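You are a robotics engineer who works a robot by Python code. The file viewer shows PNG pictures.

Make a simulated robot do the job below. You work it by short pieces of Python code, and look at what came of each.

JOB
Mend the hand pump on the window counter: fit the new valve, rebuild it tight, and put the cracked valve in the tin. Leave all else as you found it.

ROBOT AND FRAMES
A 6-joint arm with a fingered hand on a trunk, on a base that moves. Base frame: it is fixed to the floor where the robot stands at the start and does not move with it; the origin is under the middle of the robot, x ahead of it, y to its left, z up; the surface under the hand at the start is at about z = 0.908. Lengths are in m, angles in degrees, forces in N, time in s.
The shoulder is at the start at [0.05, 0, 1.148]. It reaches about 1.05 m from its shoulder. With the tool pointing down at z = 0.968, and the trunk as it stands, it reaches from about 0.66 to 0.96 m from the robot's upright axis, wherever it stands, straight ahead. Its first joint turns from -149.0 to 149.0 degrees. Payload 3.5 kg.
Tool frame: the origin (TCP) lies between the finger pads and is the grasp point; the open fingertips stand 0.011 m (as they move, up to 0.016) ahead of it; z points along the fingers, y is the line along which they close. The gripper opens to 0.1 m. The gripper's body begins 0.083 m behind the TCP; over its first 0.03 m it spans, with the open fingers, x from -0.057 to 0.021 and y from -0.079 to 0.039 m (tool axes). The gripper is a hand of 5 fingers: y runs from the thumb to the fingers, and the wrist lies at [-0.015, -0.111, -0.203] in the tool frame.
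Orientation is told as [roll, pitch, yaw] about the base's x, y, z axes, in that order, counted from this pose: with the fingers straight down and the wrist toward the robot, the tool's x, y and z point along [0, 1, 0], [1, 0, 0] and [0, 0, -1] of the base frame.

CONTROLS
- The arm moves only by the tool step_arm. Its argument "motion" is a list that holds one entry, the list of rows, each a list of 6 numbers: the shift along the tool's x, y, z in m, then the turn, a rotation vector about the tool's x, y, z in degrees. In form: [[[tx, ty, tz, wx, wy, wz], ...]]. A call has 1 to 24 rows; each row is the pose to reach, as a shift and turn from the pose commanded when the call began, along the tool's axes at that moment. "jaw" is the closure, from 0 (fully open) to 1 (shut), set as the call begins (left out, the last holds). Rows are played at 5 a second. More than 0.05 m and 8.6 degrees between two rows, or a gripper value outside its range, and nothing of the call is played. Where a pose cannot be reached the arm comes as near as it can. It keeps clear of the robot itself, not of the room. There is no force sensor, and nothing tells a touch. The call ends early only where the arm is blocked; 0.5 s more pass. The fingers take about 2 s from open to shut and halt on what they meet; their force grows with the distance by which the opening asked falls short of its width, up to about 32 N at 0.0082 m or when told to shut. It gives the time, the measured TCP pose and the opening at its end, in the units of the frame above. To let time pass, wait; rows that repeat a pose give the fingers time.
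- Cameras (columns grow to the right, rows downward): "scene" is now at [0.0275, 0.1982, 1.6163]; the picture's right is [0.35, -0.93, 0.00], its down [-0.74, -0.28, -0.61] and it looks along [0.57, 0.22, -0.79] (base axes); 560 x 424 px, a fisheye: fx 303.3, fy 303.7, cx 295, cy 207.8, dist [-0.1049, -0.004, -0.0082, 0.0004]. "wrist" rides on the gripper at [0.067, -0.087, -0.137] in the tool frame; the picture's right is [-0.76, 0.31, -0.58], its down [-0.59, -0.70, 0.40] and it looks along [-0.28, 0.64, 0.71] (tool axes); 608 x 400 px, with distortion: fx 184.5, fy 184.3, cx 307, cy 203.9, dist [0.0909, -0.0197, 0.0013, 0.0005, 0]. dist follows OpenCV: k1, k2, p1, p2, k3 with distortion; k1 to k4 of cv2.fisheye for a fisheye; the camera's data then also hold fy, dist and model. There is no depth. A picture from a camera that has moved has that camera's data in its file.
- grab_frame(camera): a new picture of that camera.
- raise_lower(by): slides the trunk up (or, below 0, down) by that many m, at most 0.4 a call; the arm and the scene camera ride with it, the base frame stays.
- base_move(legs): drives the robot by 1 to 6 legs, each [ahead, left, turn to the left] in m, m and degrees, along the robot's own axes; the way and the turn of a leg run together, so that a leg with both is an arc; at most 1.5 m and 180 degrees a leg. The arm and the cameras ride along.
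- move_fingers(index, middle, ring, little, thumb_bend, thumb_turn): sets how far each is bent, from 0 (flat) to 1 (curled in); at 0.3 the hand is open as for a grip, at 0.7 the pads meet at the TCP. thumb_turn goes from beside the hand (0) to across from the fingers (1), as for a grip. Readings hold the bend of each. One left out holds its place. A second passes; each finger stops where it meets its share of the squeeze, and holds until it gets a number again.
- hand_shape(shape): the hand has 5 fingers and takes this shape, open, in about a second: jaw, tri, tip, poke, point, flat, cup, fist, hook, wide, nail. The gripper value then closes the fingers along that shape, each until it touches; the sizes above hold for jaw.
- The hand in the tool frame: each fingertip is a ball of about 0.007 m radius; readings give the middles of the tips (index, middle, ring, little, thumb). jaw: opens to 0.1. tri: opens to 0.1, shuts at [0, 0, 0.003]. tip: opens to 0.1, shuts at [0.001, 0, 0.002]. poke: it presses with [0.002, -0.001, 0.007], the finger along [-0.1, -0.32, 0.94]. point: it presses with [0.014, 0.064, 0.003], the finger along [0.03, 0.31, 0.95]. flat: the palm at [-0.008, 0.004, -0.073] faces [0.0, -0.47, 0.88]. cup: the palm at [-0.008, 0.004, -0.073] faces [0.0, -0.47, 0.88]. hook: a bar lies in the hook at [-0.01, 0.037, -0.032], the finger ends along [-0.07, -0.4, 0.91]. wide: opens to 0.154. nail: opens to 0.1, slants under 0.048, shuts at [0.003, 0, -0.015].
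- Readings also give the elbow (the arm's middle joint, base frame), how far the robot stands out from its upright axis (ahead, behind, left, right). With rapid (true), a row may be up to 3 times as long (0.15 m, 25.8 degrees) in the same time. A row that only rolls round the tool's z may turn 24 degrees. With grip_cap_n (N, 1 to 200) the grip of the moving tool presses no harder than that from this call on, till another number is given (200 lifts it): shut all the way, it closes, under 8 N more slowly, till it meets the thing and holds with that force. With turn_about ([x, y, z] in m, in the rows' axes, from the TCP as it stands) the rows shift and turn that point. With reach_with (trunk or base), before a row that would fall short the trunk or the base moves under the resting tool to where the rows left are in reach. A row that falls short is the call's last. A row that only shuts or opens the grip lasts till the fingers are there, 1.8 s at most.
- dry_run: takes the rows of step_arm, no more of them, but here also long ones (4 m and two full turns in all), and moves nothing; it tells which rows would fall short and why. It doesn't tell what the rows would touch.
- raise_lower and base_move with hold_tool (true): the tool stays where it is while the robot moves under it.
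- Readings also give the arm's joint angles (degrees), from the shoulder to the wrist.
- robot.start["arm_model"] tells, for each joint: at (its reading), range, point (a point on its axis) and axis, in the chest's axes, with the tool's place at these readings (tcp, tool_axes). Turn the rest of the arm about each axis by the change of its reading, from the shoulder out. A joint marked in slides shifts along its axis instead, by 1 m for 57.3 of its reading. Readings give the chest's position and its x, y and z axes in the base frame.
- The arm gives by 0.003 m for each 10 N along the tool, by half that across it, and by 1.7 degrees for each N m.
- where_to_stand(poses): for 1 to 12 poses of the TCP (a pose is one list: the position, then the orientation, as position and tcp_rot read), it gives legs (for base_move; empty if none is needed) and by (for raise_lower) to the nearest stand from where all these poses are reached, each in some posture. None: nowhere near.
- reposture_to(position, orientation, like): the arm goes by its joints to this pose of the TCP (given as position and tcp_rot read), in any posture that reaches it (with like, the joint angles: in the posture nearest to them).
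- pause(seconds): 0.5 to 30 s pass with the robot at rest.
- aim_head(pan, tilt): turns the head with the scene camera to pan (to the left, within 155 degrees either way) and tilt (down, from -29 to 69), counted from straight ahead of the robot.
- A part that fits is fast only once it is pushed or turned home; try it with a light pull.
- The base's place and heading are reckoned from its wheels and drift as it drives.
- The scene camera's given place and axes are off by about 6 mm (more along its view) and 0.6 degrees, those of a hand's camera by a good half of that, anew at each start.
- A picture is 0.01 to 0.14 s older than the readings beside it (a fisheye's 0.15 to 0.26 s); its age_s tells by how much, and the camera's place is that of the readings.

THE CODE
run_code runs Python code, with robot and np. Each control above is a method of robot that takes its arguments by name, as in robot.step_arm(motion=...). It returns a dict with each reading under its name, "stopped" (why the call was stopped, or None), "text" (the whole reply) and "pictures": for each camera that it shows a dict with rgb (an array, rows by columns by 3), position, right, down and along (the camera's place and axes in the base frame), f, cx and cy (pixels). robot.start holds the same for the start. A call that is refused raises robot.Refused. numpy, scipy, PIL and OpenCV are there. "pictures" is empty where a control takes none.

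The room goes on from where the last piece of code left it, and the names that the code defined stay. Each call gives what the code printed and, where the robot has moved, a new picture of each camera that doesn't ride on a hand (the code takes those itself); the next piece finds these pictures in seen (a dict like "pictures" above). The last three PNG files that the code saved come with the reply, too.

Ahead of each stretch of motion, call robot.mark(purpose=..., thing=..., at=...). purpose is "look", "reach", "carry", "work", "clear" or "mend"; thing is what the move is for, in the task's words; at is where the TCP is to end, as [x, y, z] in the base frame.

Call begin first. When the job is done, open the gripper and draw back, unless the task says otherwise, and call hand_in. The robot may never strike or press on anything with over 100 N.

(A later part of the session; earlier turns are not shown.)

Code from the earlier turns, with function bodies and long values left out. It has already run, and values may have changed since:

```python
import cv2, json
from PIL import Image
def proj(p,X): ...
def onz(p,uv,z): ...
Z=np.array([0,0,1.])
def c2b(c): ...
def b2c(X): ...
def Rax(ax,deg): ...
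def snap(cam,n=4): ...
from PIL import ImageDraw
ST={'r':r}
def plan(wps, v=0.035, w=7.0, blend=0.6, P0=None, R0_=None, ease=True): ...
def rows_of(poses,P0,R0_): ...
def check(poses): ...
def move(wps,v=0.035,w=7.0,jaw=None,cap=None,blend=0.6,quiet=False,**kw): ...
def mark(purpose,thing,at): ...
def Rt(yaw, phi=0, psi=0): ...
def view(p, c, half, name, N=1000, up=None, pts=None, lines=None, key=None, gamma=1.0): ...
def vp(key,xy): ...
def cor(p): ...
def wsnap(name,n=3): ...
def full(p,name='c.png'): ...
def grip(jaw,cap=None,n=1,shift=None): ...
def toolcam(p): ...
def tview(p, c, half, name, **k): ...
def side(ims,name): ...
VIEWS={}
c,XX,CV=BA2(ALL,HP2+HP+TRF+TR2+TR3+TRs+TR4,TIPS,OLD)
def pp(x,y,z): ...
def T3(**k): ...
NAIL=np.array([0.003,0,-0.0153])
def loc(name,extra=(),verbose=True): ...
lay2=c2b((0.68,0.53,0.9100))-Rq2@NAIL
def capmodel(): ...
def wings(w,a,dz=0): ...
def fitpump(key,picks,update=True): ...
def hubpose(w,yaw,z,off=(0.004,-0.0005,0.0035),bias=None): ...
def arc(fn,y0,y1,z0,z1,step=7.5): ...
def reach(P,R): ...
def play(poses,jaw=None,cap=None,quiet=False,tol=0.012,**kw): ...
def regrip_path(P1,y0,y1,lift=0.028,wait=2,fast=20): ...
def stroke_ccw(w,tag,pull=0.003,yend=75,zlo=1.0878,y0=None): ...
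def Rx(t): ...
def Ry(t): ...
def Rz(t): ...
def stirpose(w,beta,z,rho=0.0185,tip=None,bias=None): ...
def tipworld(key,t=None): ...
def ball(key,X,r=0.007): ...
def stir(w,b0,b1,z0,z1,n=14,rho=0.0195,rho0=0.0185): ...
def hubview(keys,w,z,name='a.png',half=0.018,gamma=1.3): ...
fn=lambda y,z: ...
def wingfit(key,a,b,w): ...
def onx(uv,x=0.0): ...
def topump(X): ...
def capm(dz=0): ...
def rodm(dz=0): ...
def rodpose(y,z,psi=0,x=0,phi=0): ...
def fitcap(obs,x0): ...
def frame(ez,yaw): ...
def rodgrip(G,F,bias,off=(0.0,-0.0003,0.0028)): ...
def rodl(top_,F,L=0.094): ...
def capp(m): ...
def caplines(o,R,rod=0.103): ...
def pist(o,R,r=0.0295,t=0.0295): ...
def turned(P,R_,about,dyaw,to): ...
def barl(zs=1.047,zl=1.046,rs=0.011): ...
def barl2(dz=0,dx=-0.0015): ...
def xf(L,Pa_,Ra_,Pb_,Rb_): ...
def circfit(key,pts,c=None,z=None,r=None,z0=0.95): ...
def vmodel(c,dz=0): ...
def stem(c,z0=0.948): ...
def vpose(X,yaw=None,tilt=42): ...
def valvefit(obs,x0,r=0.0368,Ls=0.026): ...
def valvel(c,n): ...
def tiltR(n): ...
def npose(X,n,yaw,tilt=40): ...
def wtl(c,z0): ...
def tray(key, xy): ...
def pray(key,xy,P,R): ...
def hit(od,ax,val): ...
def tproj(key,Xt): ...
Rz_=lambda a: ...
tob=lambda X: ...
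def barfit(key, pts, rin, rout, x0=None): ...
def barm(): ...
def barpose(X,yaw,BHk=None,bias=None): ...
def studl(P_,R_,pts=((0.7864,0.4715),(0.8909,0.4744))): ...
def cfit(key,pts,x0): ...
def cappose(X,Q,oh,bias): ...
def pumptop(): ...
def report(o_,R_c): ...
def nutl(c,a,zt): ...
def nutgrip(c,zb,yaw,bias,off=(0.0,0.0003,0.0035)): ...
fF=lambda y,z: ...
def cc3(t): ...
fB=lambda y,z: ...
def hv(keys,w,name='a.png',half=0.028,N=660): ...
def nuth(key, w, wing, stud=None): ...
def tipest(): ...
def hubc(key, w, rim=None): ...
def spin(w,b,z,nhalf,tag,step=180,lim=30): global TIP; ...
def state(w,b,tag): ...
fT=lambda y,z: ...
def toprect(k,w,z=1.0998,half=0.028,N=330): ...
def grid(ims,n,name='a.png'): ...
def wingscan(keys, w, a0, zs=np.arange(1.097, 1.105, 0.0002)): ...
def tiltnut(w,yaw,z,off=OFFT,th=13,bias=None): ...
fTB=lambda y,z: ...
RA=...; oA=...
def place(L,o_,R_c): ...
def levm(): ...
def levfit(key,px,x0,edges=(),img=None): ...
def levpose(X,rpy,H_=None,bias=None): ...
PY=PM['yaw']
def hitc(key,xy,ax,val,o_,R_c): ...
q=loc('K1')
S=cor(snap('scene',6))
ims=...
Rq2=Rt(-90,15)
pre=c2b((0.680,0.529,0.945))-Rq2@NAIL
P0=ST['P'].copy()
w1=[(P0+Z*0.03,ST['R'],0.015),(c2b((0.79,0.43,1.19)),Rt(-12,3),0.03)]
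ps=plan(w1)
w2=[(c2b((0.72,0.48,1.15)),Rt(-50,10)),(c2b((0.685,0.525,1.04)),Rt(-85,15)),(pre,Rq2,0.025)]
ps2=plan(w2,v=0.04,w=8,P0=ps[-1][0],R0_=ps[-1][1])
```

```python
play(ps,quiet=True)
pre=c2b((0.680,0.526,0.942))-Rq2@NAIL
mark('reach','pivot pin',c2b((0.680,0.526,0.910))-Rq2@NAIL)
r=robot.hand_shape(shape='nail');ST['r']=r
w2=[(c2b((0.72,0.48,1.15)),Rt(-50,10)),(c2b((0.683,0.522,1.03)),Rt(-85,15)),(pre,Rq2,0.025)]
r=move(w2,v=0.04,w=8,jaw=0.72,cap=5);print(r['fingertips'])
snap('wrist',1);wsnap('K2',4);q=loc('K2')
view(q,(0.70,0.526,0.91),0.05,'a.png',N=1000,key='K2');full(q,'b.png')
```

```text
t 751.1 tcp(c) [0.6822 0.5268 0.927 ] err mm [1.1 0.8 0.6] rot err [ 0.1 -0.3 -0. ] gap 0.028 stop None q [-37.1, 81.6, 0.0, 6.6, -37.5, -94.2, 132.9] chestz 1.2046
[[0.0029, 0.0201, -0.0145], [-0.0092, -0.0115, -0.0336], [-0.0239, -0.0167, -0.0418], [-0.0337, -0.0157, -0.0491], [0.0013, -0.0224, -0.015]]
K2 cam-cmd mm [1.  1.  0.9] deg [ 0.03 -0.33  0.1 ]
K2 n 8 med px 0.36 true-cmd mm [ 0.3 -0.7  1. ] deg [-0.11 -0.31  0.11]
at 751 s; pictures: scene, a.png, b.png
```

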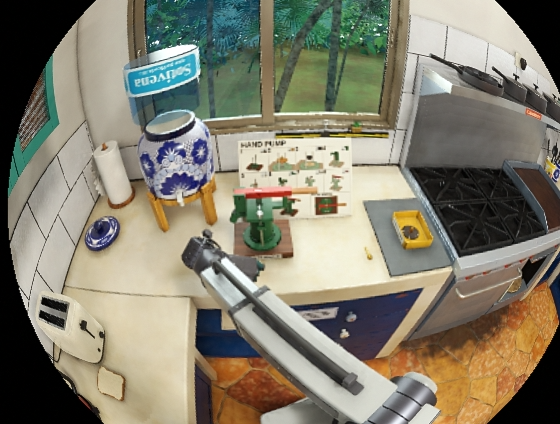

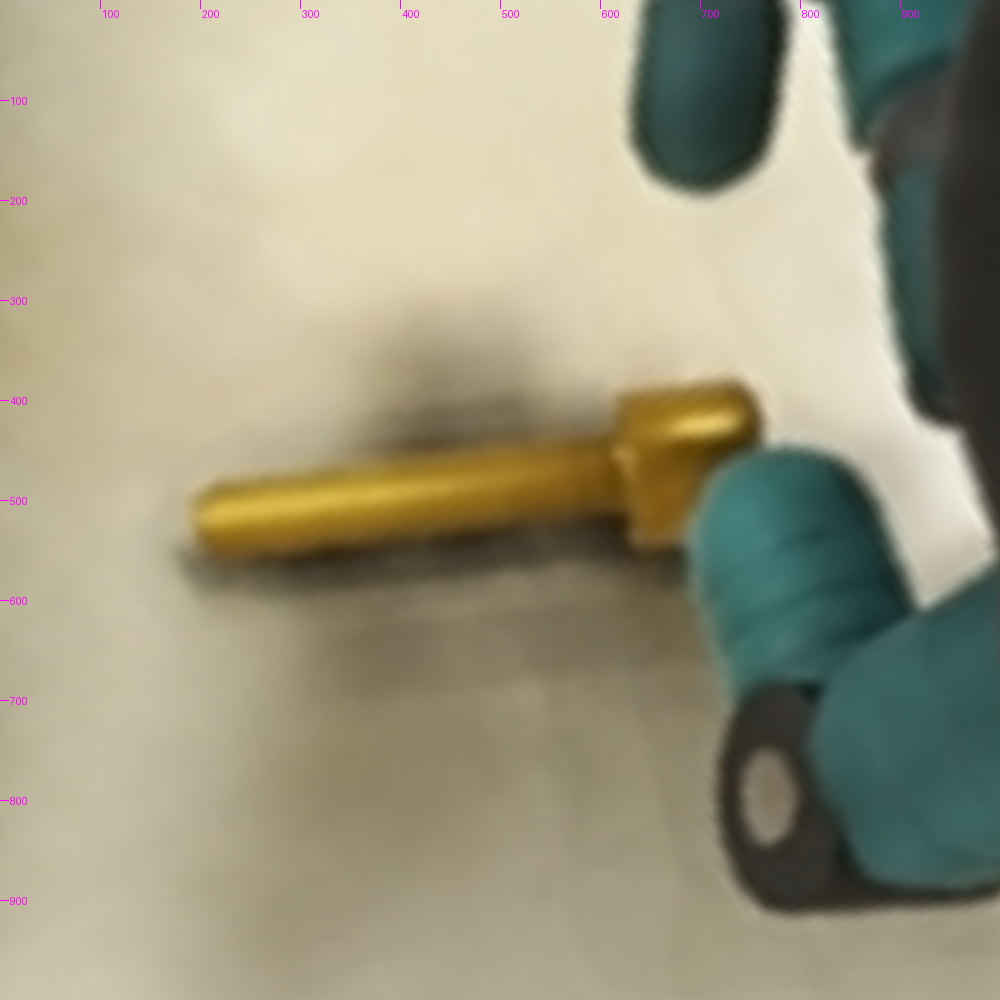

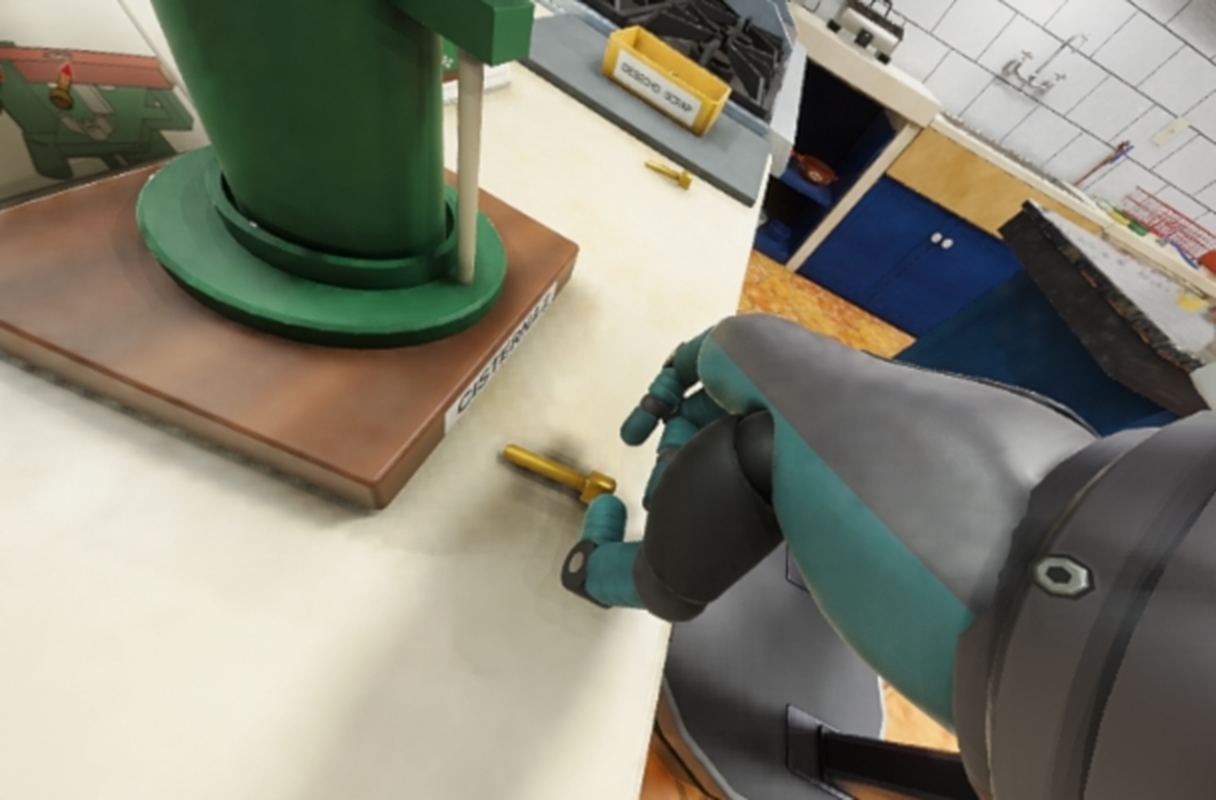

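```python
q2=cor(VIEWS['K2'])
ims=[view(CV['K2'],(0.683,0.523,0.91),0.018,None,N=420,gamma=0.8),view(CV['K1'],(0.683,0.523,0.91),0.018,None,N=420,gamma=0.8),view(cor(VIEWS['G12']),(0.683,0.528,0.91),0.018,None,N=420,gamma=0.8),
 view(CV['W3'],(0.805,0.536,1.124),0.018,None,N=420,gamma=0.7),view(CV['W4'],(0.812,0.476,1.124),0.018,None,N=420,gamma=0.7),view(CV['G5'],(0.805,0.536,1.124),0.018,None,N=420,gamma=0.7),
 view(cor(VIEWS['G4']),(0.722,0.113,0.91),0.018,None,N=420,gamma=0.8),view(CV['G6'],(0.805,0.536,1.124),0.018,None,N=420,gamma=0.7),view(CV['K2'],(0.722,0.113,0.91),0.03,None,N=420,gamma=0.8)]
o=Image.new('RGB',(1260,1260))
for i,im in enumerate(ims): o.paste(im,(420*(i%3),420*(i//3)))
o.save('a.png')
for key,pts in (('K2',dict(neck=(615,475),tip=(192,520),hc=(688,465))),):
    print(key,{n:np.round(b2c(onz(*vp(key,xy),0.9105 if n!='tip' else 0.907)),4).tolist() for n,xy in pts.items()})
print(T3(k1p=(372,441),K2=(192,520)),T3(k1p=(226,277),K2=(615,475)))
```

```text
K2 {'neck': [0.6883, 0.5244, 0.9105], 'tip': [0.7311, 0.5241, 0.907], 'hc': [0.6808, 0.5239, 0.9105]}
(array([0.7309, 0.5234, 0.9058]), np.float64(0.4)) (array([0.687 , 0.5221, 0.9064]), np.float64(1.1))
at 751 s; pictures: a.png
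```

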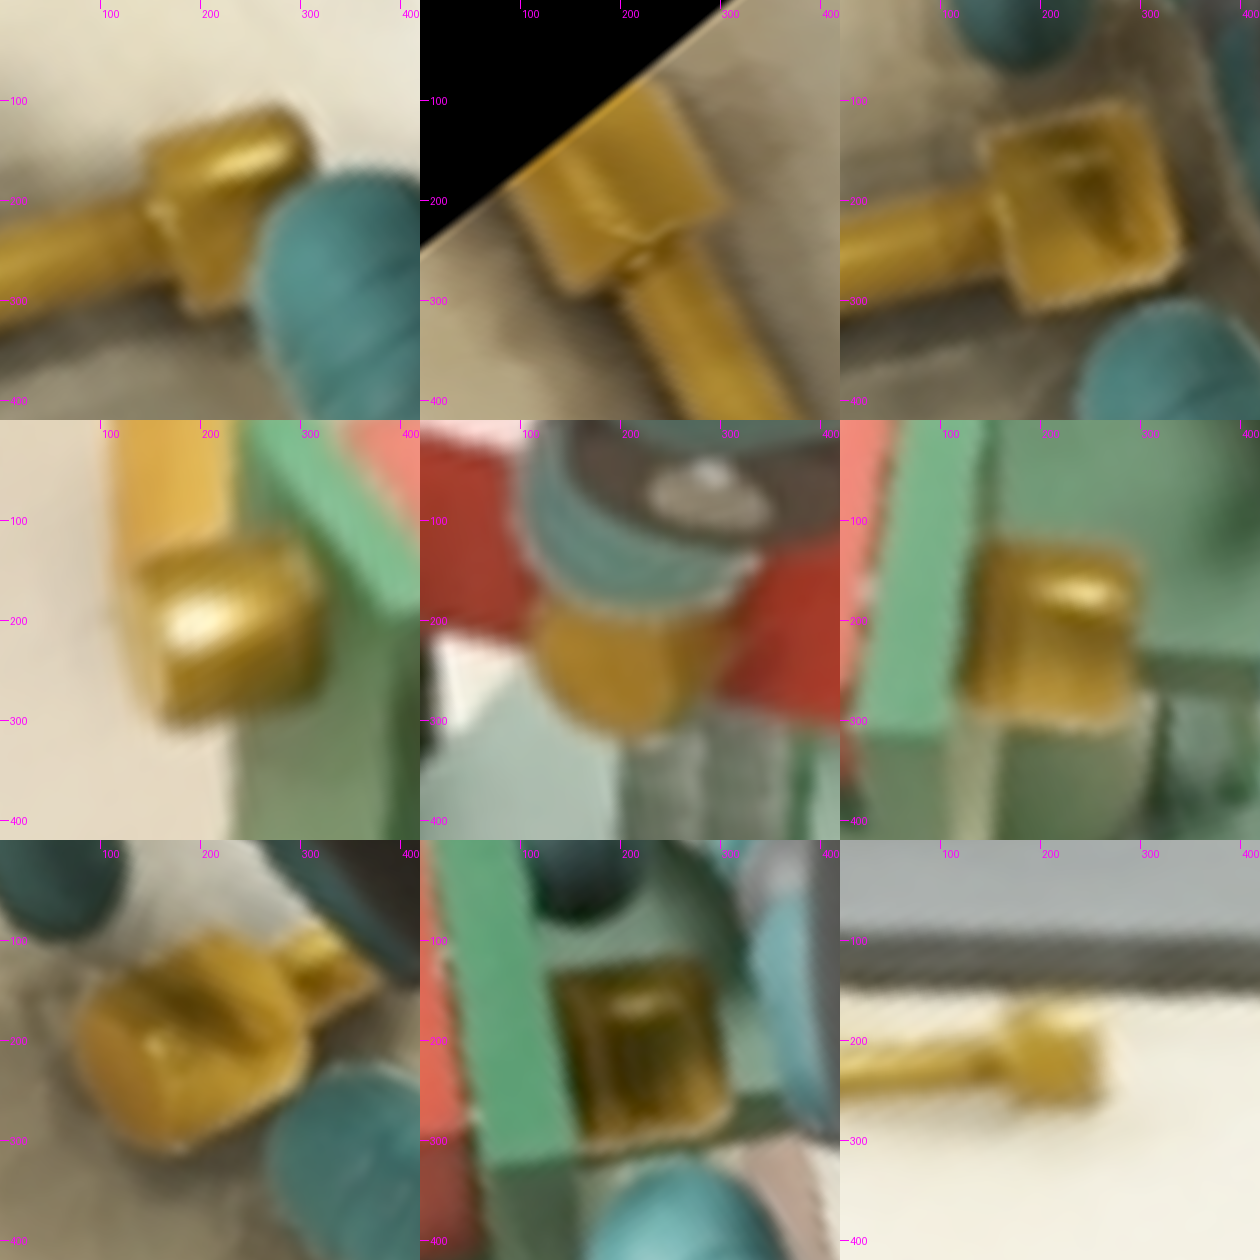

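```python
gp=c2b((0.6793,0.5237,0.9097))-Rq2@NAIL
move([(gp+Z*0.012,Rq2),(gp,Rq2,0.005)],v=0.014,blend=0.5)
wsnap('K3',2)
grip(1.0,8)
wsnap('K4',2)
ims=[tview(VIEWS[k],(0.02,-0.005,-0.015),0.045,None,N=620,gamma=0.8,pts=[(0.003,0,-0.0153)]) for k in ('K3','K4','G11')]
side(ims,'a.png')
```

```text
t 752.6 tcp(c) [0.6809 0.5245 0.8936] err mm [ 0.5  0.8 -0.5] rot err [ 0.1 -0.3 -0. ] gap 0.028 stop None q [-36.9, 78.5, 0.0, 6.9, -37.4, -91.6, 134.6] chestz 1.2046
K3 cam-cmd mm [ 0.7 -0.2  0.3] deg [-0.03 -0.22  0.07]
t 754.1 tcp(c) [0.6811 0.5246 0.8931] err mm [ 0.7  0.9 -1. ] rot err [ 0.1 -0.3 -0. ] gap 0.0102 stop None q [-36.9, 78.5, 0.0, 6.9, -37.4, -91.5, 134.6] chestz 1.2046
tips [[0.0044, 0.0122, -0.0152], [-0.0085, -0.0136, -0.0378], [-0.0233, -0.0187, -0.047], [-0.0321, -0.0165, -0.0542], [0.0037, -0.0139, -0.0153]] bend [0.75, 0.95, 0.96, 0.99, 0.47, 1.0]
K4 cam-cmd mm [ 0.7 -0.  -0.2] deg [-0.   -0.2   0.07]
at 754 s; pictures: scene, a.png
```

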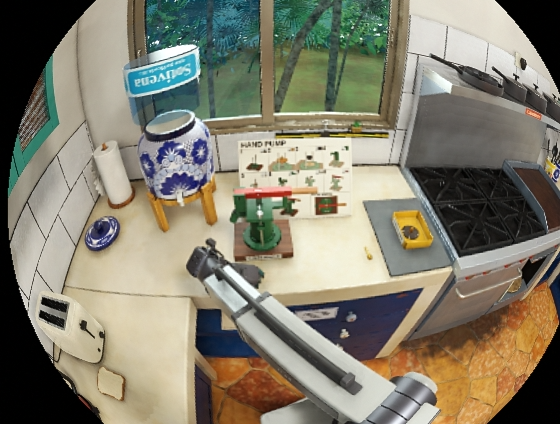

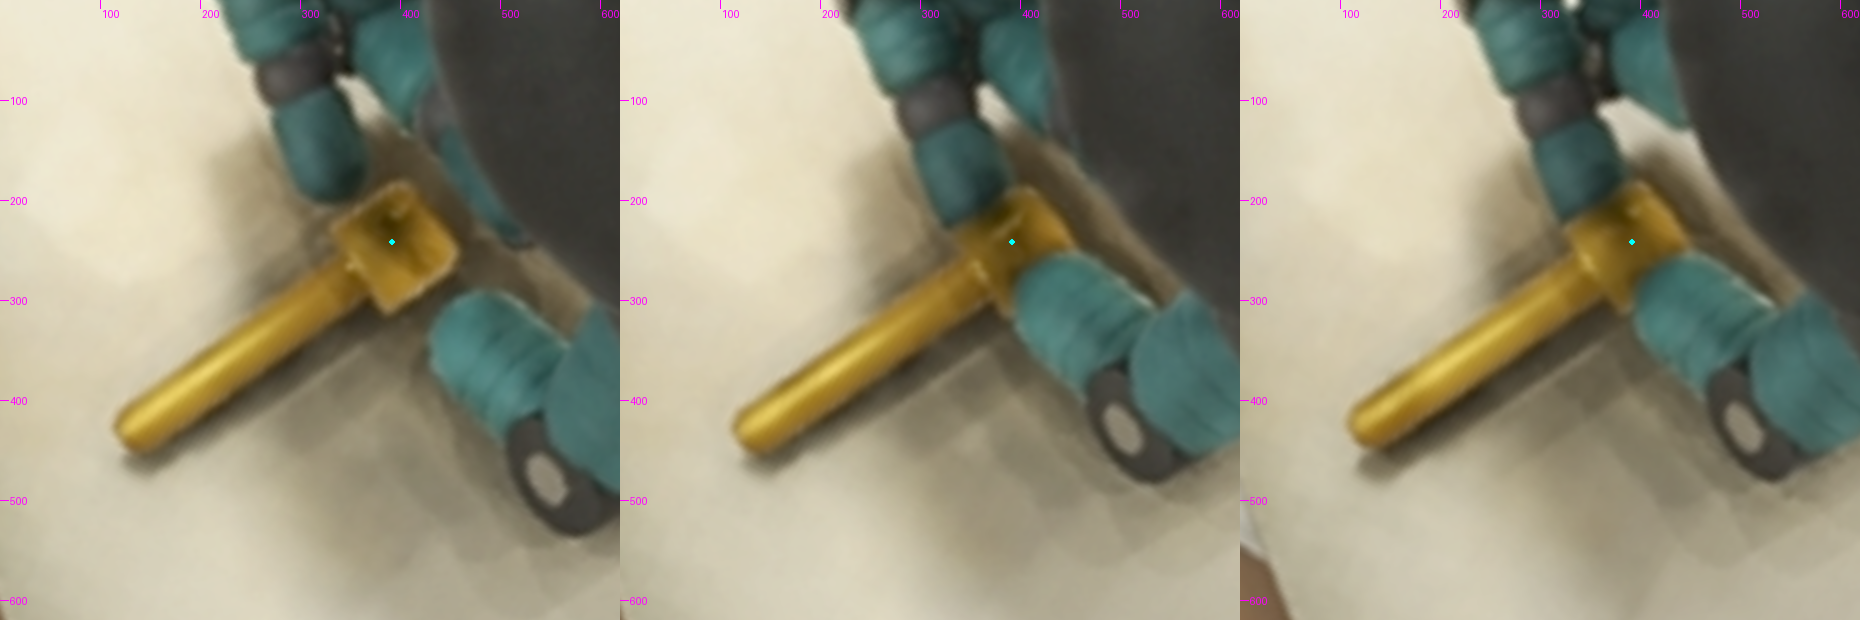

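```python
HOLE_P=pp(-0.0197,0.0598,1.1242)
BP=c2b((0.0010,-0.0003,0.0007))
Rins=Rt(-90+PY,20)
mark('carry','pivot pin',c2b(pp(-0.0275,0.0598,1.1242))-Rins@NAIL)
move([(gp+Z*0.022,Rq2,0.007)],blend=0.4,cap=7);print(ST['r']['fingertips'])
wsnap('K5',3)
ims=[tview(VIEWS[k],(0.02,-0.005,-0.015),0.045,None,N=620,gamma=0.8,pts=[(0.003,0,-0.0153)]) for k in ('K4','K5','G10')]
side(ims,'a.png')
```

```text
t 755.3 tcp(c) [0.6797 0.5246 0.9163] err mm [-0.7  0.9  0.2] rot err [ 0.1 -0.3 -0. ] gap 0.0091 stop None q [-36.9, 80.7, 0.0, 6.6, -37.5, -93.2, 133.3] chestz 1.2046
[[0.0044, 0.0122, -0.0152], [-0.0079, -0.0151, -0.049], [-0.0235, -0.0196, -0.0553], [-0.0324, -0.0169, -0.0626], [0.0037, -0.0139, -0.0153]]
K5 cam-cmd mm [ 1.5 -0.8  1.4] deg [ 0.08 -0.28  0.12]
at 755 s; pictures: scene, a.png
```

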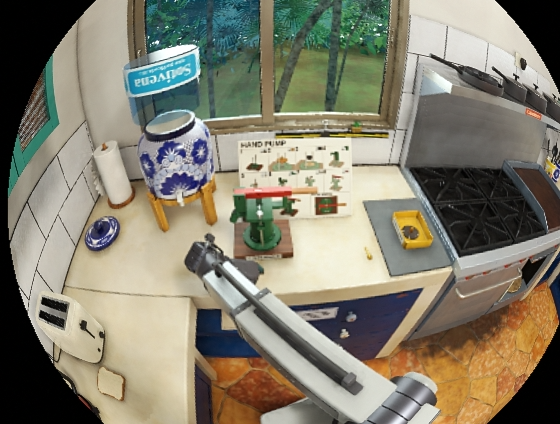

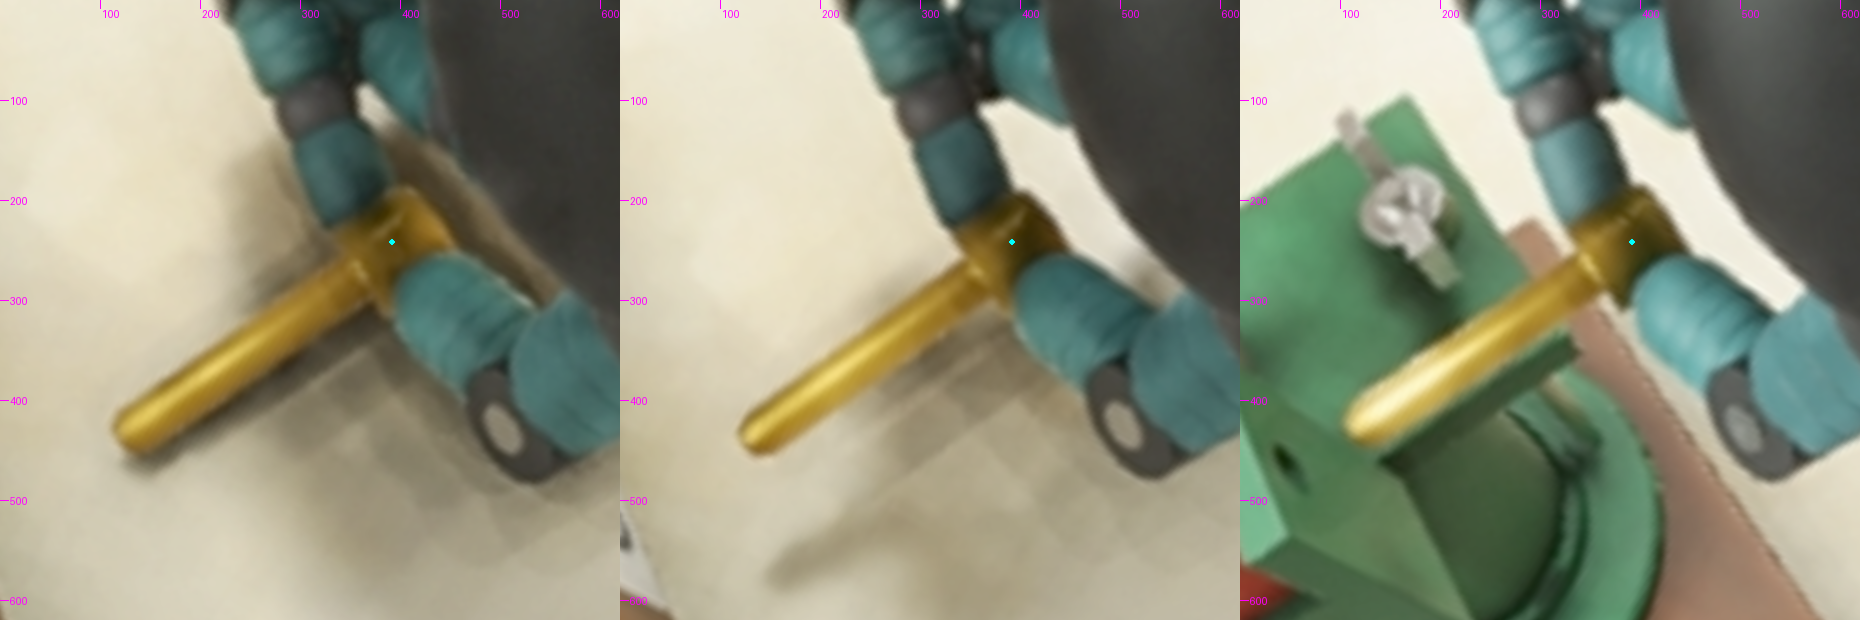

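```python
def pinview(k,N=1200):
    # rectified onto the tool's plane y=0: columns = along pin, rows = across
    p=toolcam(VIEWS[k]);a=np.radians(20);e1=np.array([np.cos(a),0,np.sin(a)]);e2=np.array([-np.sin(a),0,np.cos(a)])
    res=0.00006;s=-0.013+np.arange(N)*res;t=-0.018+np.arange(600)*res
    X=NAIL+np.array([0,-0.0006,0])+s[None,:,None]*e1+t[:,None,None]*e2
    uv=proj(p,X.reshape(-1,3)).reshape(600,N,2).astype(np.float32)
    im=Image.fromarray(cv2.remap(p['rgb'],uv[...,0],uv[...,1],cv2.INTER_CUBIC)).crop((0,0,N,600));dr=ImageDraw.Draw(im)
    for mm in range(-10,60,5):
        xx=(mm/1000+0.013)/res;dr.line([(xx,0),(xx,600)],fill=(0,255,255) if mm%10==0 else (0,160,160)) if mm in (0,50) else dr.line([(xx,120),(xx,135)],fill=(0,255,255));dr.text((xx+2,120),str(mm),fill=(255,0,255))
    dr.line([(0,300),(N,300)],fill=(0,255,255));dr.text((20,150),k,fill=(255,0,0))
    return im.crop((0,110,N,560))
def stack(ims,name):
    o=Image.new('RGB',(ims[0].size[0],sum(i.size[1] for i in ims)));y=0
    for i in ims:o.paste(i,(0,y));y+=i.size[1]
    o.save(name)
stack([pinview(k) for k in ('G10','K4','K5')],'a.png')
```

```text
at 755 s; pictures: a.png
```

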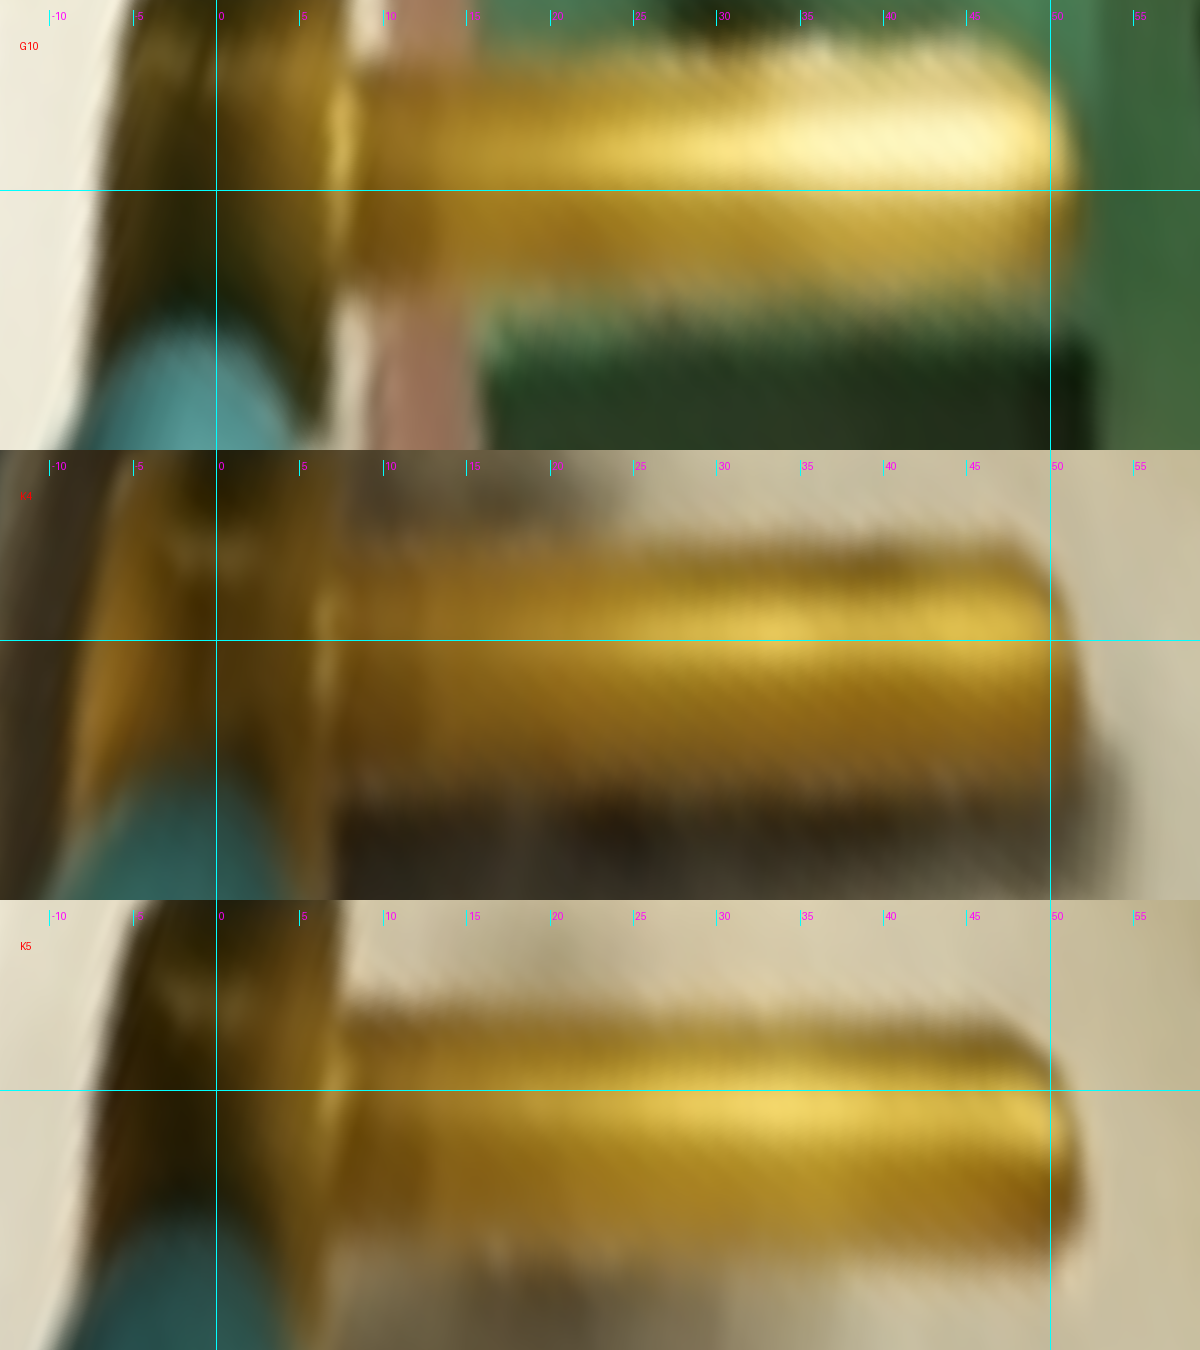

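```python
move([(gp+Z*0.05,Rt(-90,16),0.009)],blend=0.4,cap=5);print(ST['r']['fingertips'])
wsnap('K6',3)
stack([pinview(k) for k in ('K4','K5','K6')],'a.png')
```

```text
t 756.6 tcp(c) [0.6807 0.5239 0.943 ] err mm [ 0.4  0.2 -1.1] rot err [-0.2 -0.3  0.1] gap 0.0091 stop None q [-37.2, 83.1, 0.0, 6.3, -38.2, -94.7, 132.5] chestz 1.2046
[[0.0039, 0.0124, -0.0134], [-0.0081, -0.0161, -0.048], [-0.0228, -0.0192, -0.0545], [-0.032, -0.0173, -0.0616], [0.0037, -0.0139, -0.0153]]
K6 cam-cmd mm [ 1.3 -0.3  0.4] deg [-0.24 -0.38  0.12]
at 757 s; pictures: scene, a.png
```

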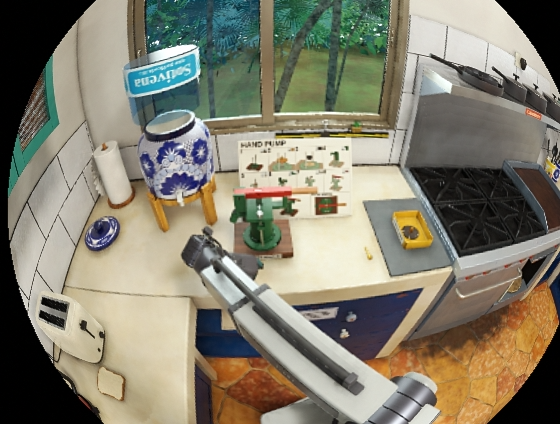

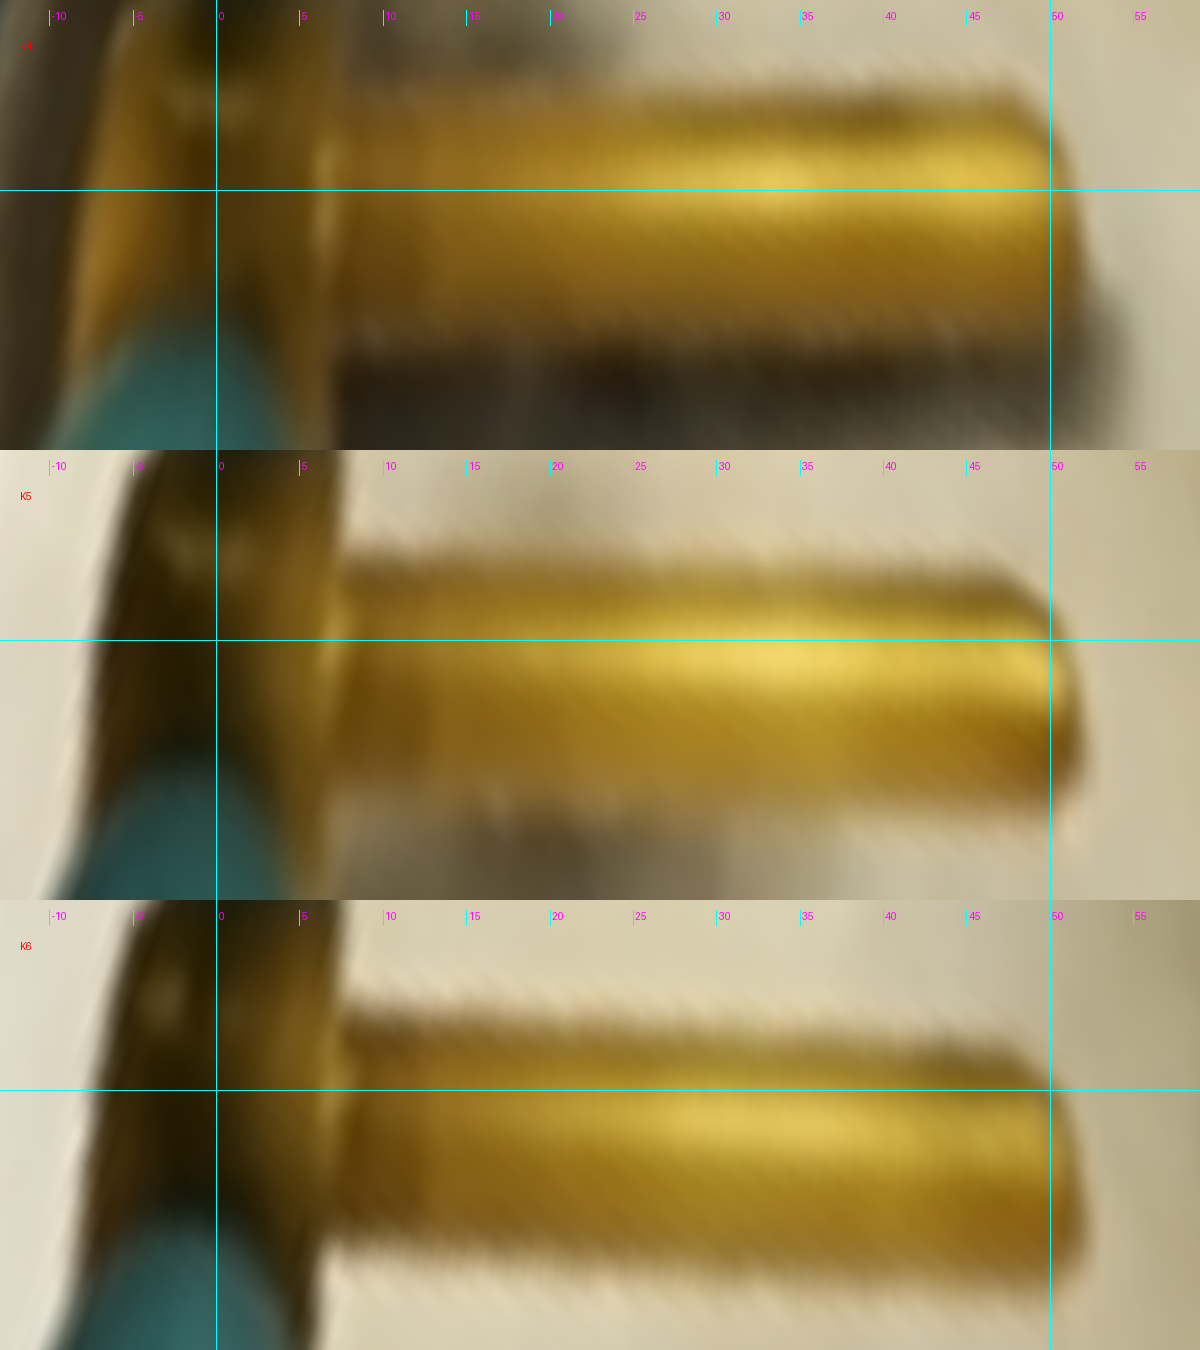

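```python
def pinpose(tipc,t0,slope,y0=-0.0006,yawp=0.0,bias=None,L=0.052,pitch=0.0):
    # TCP pose that puts the pin's tip at counter point tipc, pin along the pump's x; pin in hand: offset t0 at s=0, slope deg
    a=np.radians(20);e1=np.array([np.cos(a),0,np.sin(a)]);e2=np.array([-np.sin(a),0,np.cos(a)])
    d=e1*np.cos(np.radians(slope))+e2*np.sin(np.radians(slope))
    tip=NAIL+np.array([0,y0,0])+t0*e2+L*d
    R_=Rax(Z,PY+yawp)@Rt(-90,20+slope+pitch)
    return c2b(tipc)-R_@tip-(BP if bias is None else bias),R_
Pp,Rp=pinpose(pp(-0.027,0.0598,1.1245),0.0018,3.1)
print(b2c(Pp))
ps=plan([(Pp+c2b((-0.055,-0.003,-0.06)),Rt(-90,21),0.035),(Pp+c2b((-0.022,0,0)),Rp,0.025),(Pp,Rp,0.009)],blend=0.7);print(check(ps))
r=play(ps);print(r['fingertips'])
snap('wrist',1);wsnap('K7',4);q=loc('K7')
stack([pinview(k) for k in ('K6','K7')],'a.png')
view(q,pp(-0.03,0.0598,1.124),0.045,'b.png',N=1000,key='K7',gamma=0.8,lines=[[pp(-0.09,0.0598,1.1242),pp(0.02,0.0598,1.1242)]]+caplines(oA,RA,0.054))
```

```text
[0.7616 0.5318 1.1103]
rows 10; pan -37..-34 lift 84..98 slide 6.2..9.4 r4 -43..-39 pitch -101..-95 r6 125..132
t 759.0 tcp(c) [0.7622 0.5345 1.1102] err mm [ 0.6  2.7 -0.1] rot err [ 0.2 -0.  -0.1] gap 0.0091 stop None q [-34.6, 97.7, 0.0, 9.5, -42.9, -100.4, 125.3] chestz 1.2046
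[[0.0039, 0.0124, -0.0134], [-0.0081, -0.0161, -0.048], [-0.0228, -0.0192, -0.0545], [-0.0326, -0.0172, -0.0609], [0.0037, -0.0139, -0.0153]]
K7 cam-cmd mm [ 1.7 -0.   1.4] deg [ 0.07 -0.04  0.02]
K7 n 304 med px 0.12 true-cmd mm [1.1 0.1 1.6] deg [ 0.02  0.06 -0.04]
at 759 s; pictures: scene, a.png, b.png
```

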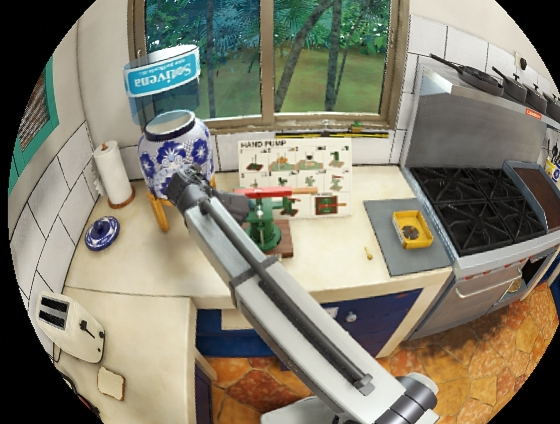

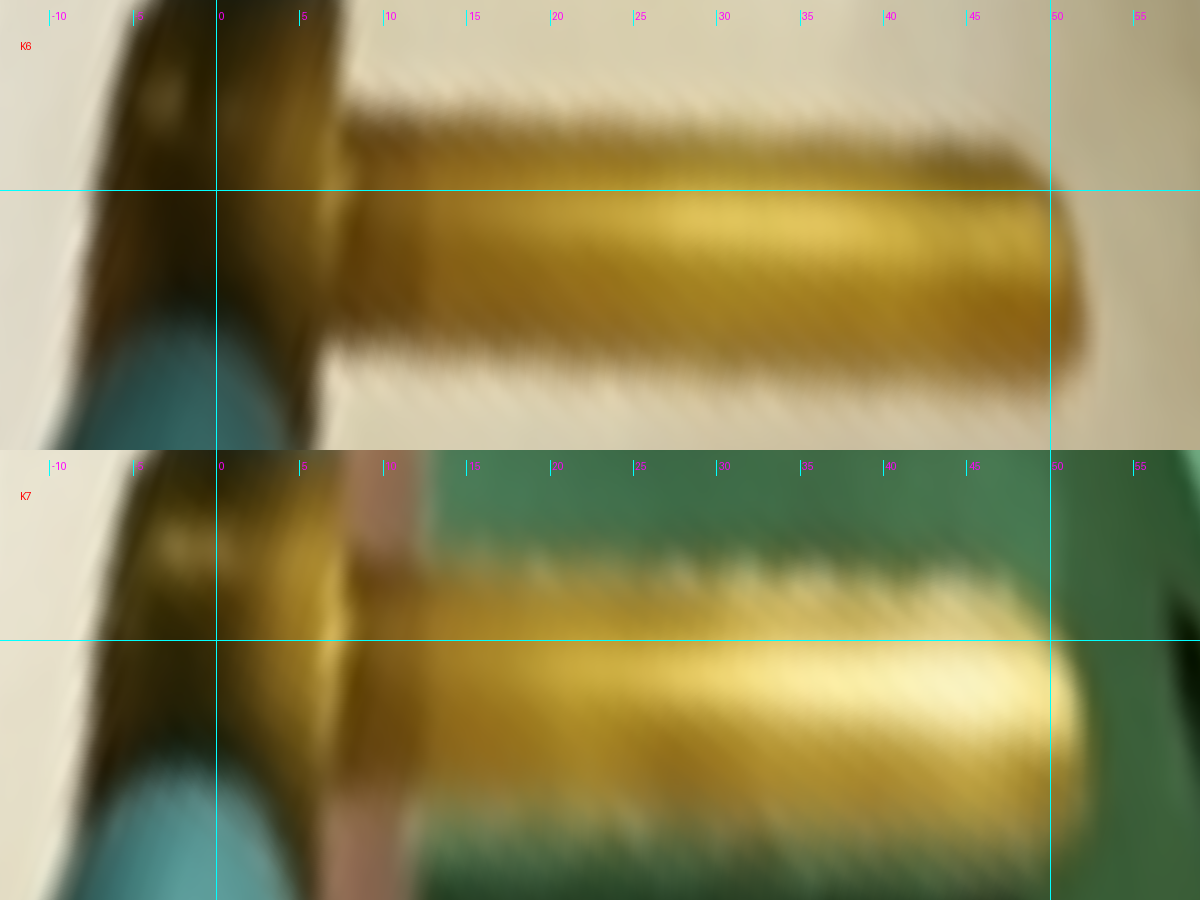

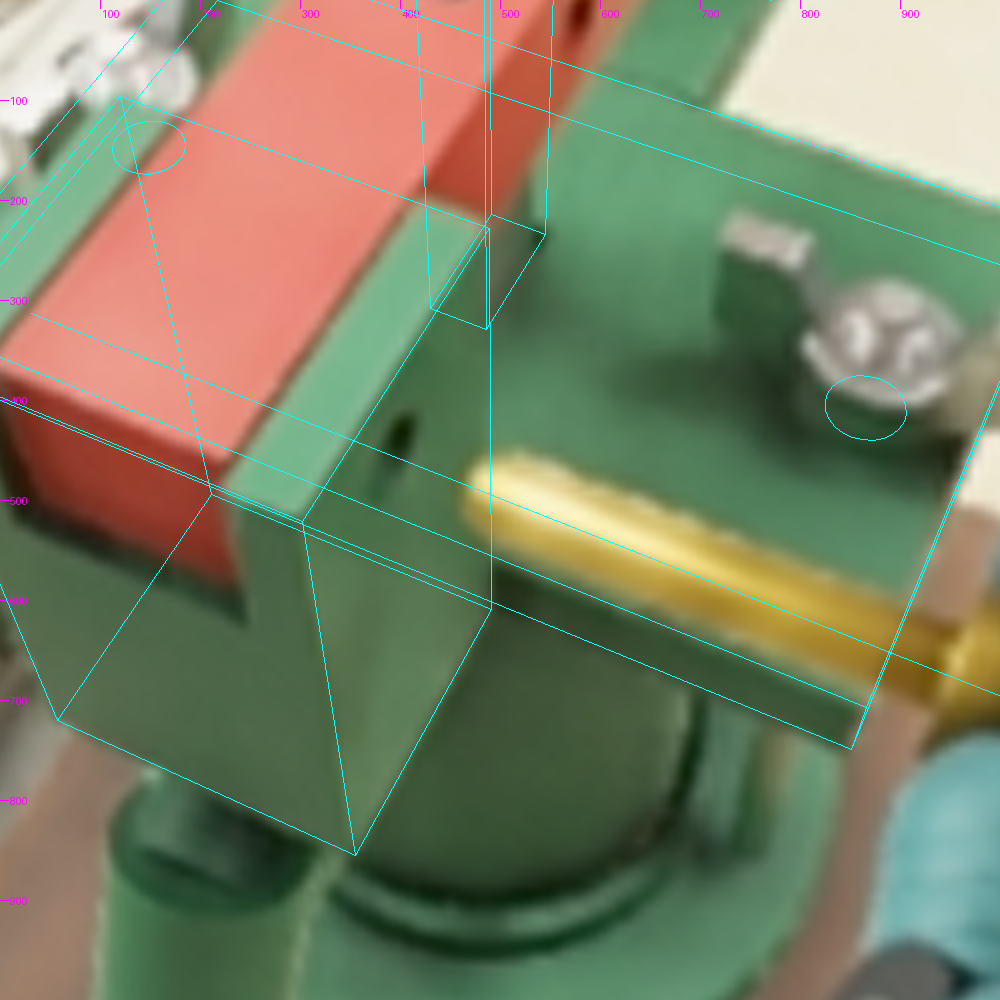

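```python
PX=c2b((np.cos(np.radians(PY)),np.sin(np.radians(PY)),0))
mark('work','push the pivot pin in',Pp+PX*0.051)
P1=Pp+c2b((0,-0.0003,-0.0006))
r=move([(P1+PX*0.003,Rp,0.003),(P1+PX*0.0115,Rp,0.003)],blend=0.4);print(r['fingertips'])
snap('wrist',1);wsnap('K8',3);q=loc('K8')
stack([pinview(k) for k in ('K7','K8')],'a.png')
view(q,pp(-0.02,0.0598,1.124),0.04,'b.png',N=1000,key='K8',gamma=0.8,lines=[[pp(-0.09,0.0598,1.1242),pp(-0.0197,0.0598,1.1242)]])
```

```text
t 760.4 tcp(c) [0.774  0.5319 1.1097] err mm [ 0.9  0.5 -0. ] rot err [ 0.2 -0.  -0.1] gap 0.0091 stop None q [-33.9, 97.6, 0.0, 10.0, -42.9, -99.8, 125.0] chestz 1.2046
[[0.0039, 0.0124, -0.0134], [-0.0081, -0.0161, -0.048], [-0.0228, -0.0192, -0.0545], [-0.0326, -0.0172, -0.0609], [0.0037, -0.0139, -0.0153]]
K8 cam-cmd mm [ 0.5 -0.1  0.6] deg [ 0.07 -0.06  0.02]
K8 n 311 med px 0.12 true-cmd mm [ 0.2 -0.9  1.3] deg [ 0.02  0.03 -0.04]
at 760 s; pictures: scene, a.png, b.png
```

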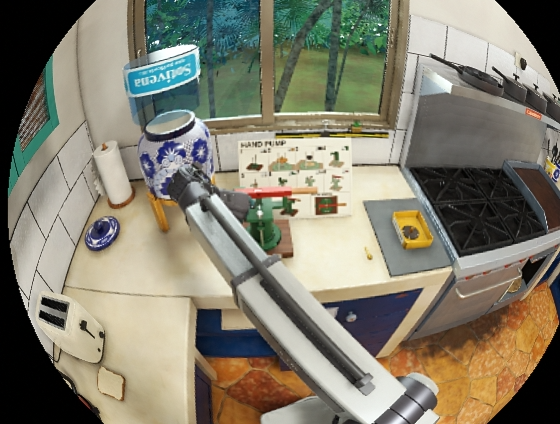

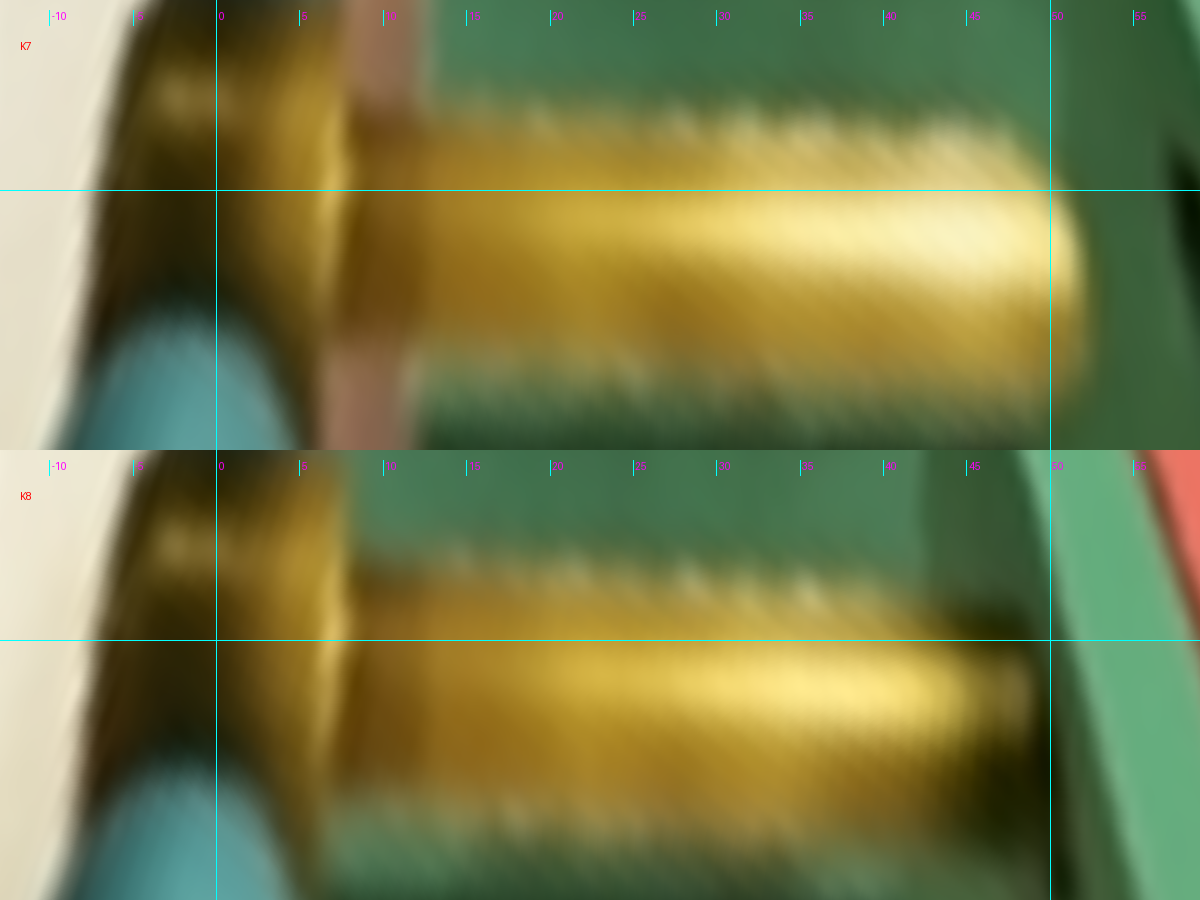

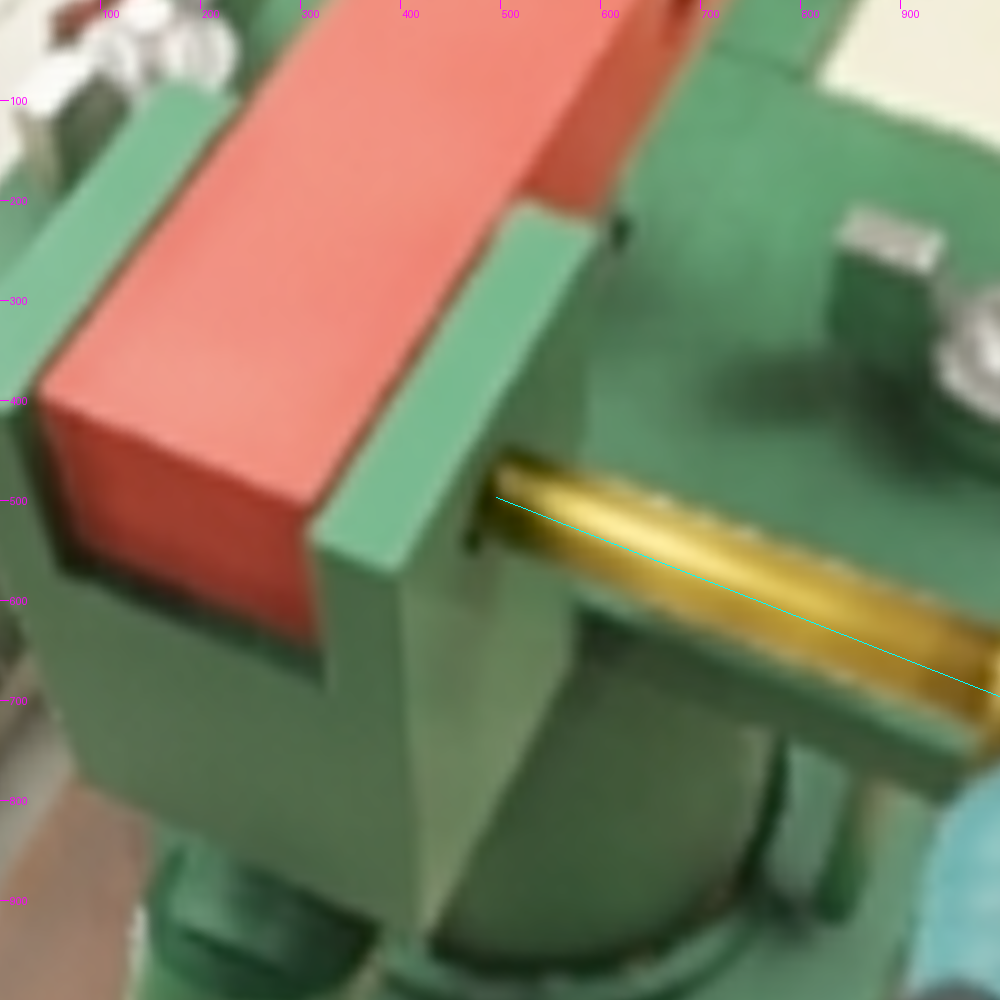

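```python
P1=P1+c2b((0,0.0003,0))
r=move([(P1+PX*0.023,Rp,0.003)],blend=0.4);print(r['fingertips'])
snap('wrist',1);wsnap('K9',3);q=loc('K9')
stack([pinview(k) for k in ('K8','K9')],'a.png')
view(q,pp(-0.02,0.0598,1.124),0.04,'b.png',N=1000,key='K9',gamma=0.8,lines=[[pp(-0.09,0.0598,1.1242),pp(-0.0197,0.0598,1.1242)]])
```

```text
t 761.7 tcp(c) [0.7836 0.5328 1.1079] err mm [-1.   1.2 -1.8] rot err [ 0.2 -0.  -0.1] gap 0.0091 stop None q [-33.4, 97.4, 0.0, 10.5, -42.9, -99.3, 124.7] chestz 1.2046
[[0.0039, 0.0124, -0.0134], [-0.0081, -0.0161, -0.048], [-0.0228, -0.0192, -0.0545], [-0.0326, -0.0172, -0.0609], [0.002, -0.0144, -0.0146]]
K9 cam-cmd mm [ 0.4  1.1 -0.2] deg [ 0.15 -0.05 -0.03]
K9 n 334 med px 0.12 true-cmd mm [-0.3 -0.7  0.2] deg [ 0.01  0.03 -0.05]
at 762 s; pictures: scene, a.png, b.png
```

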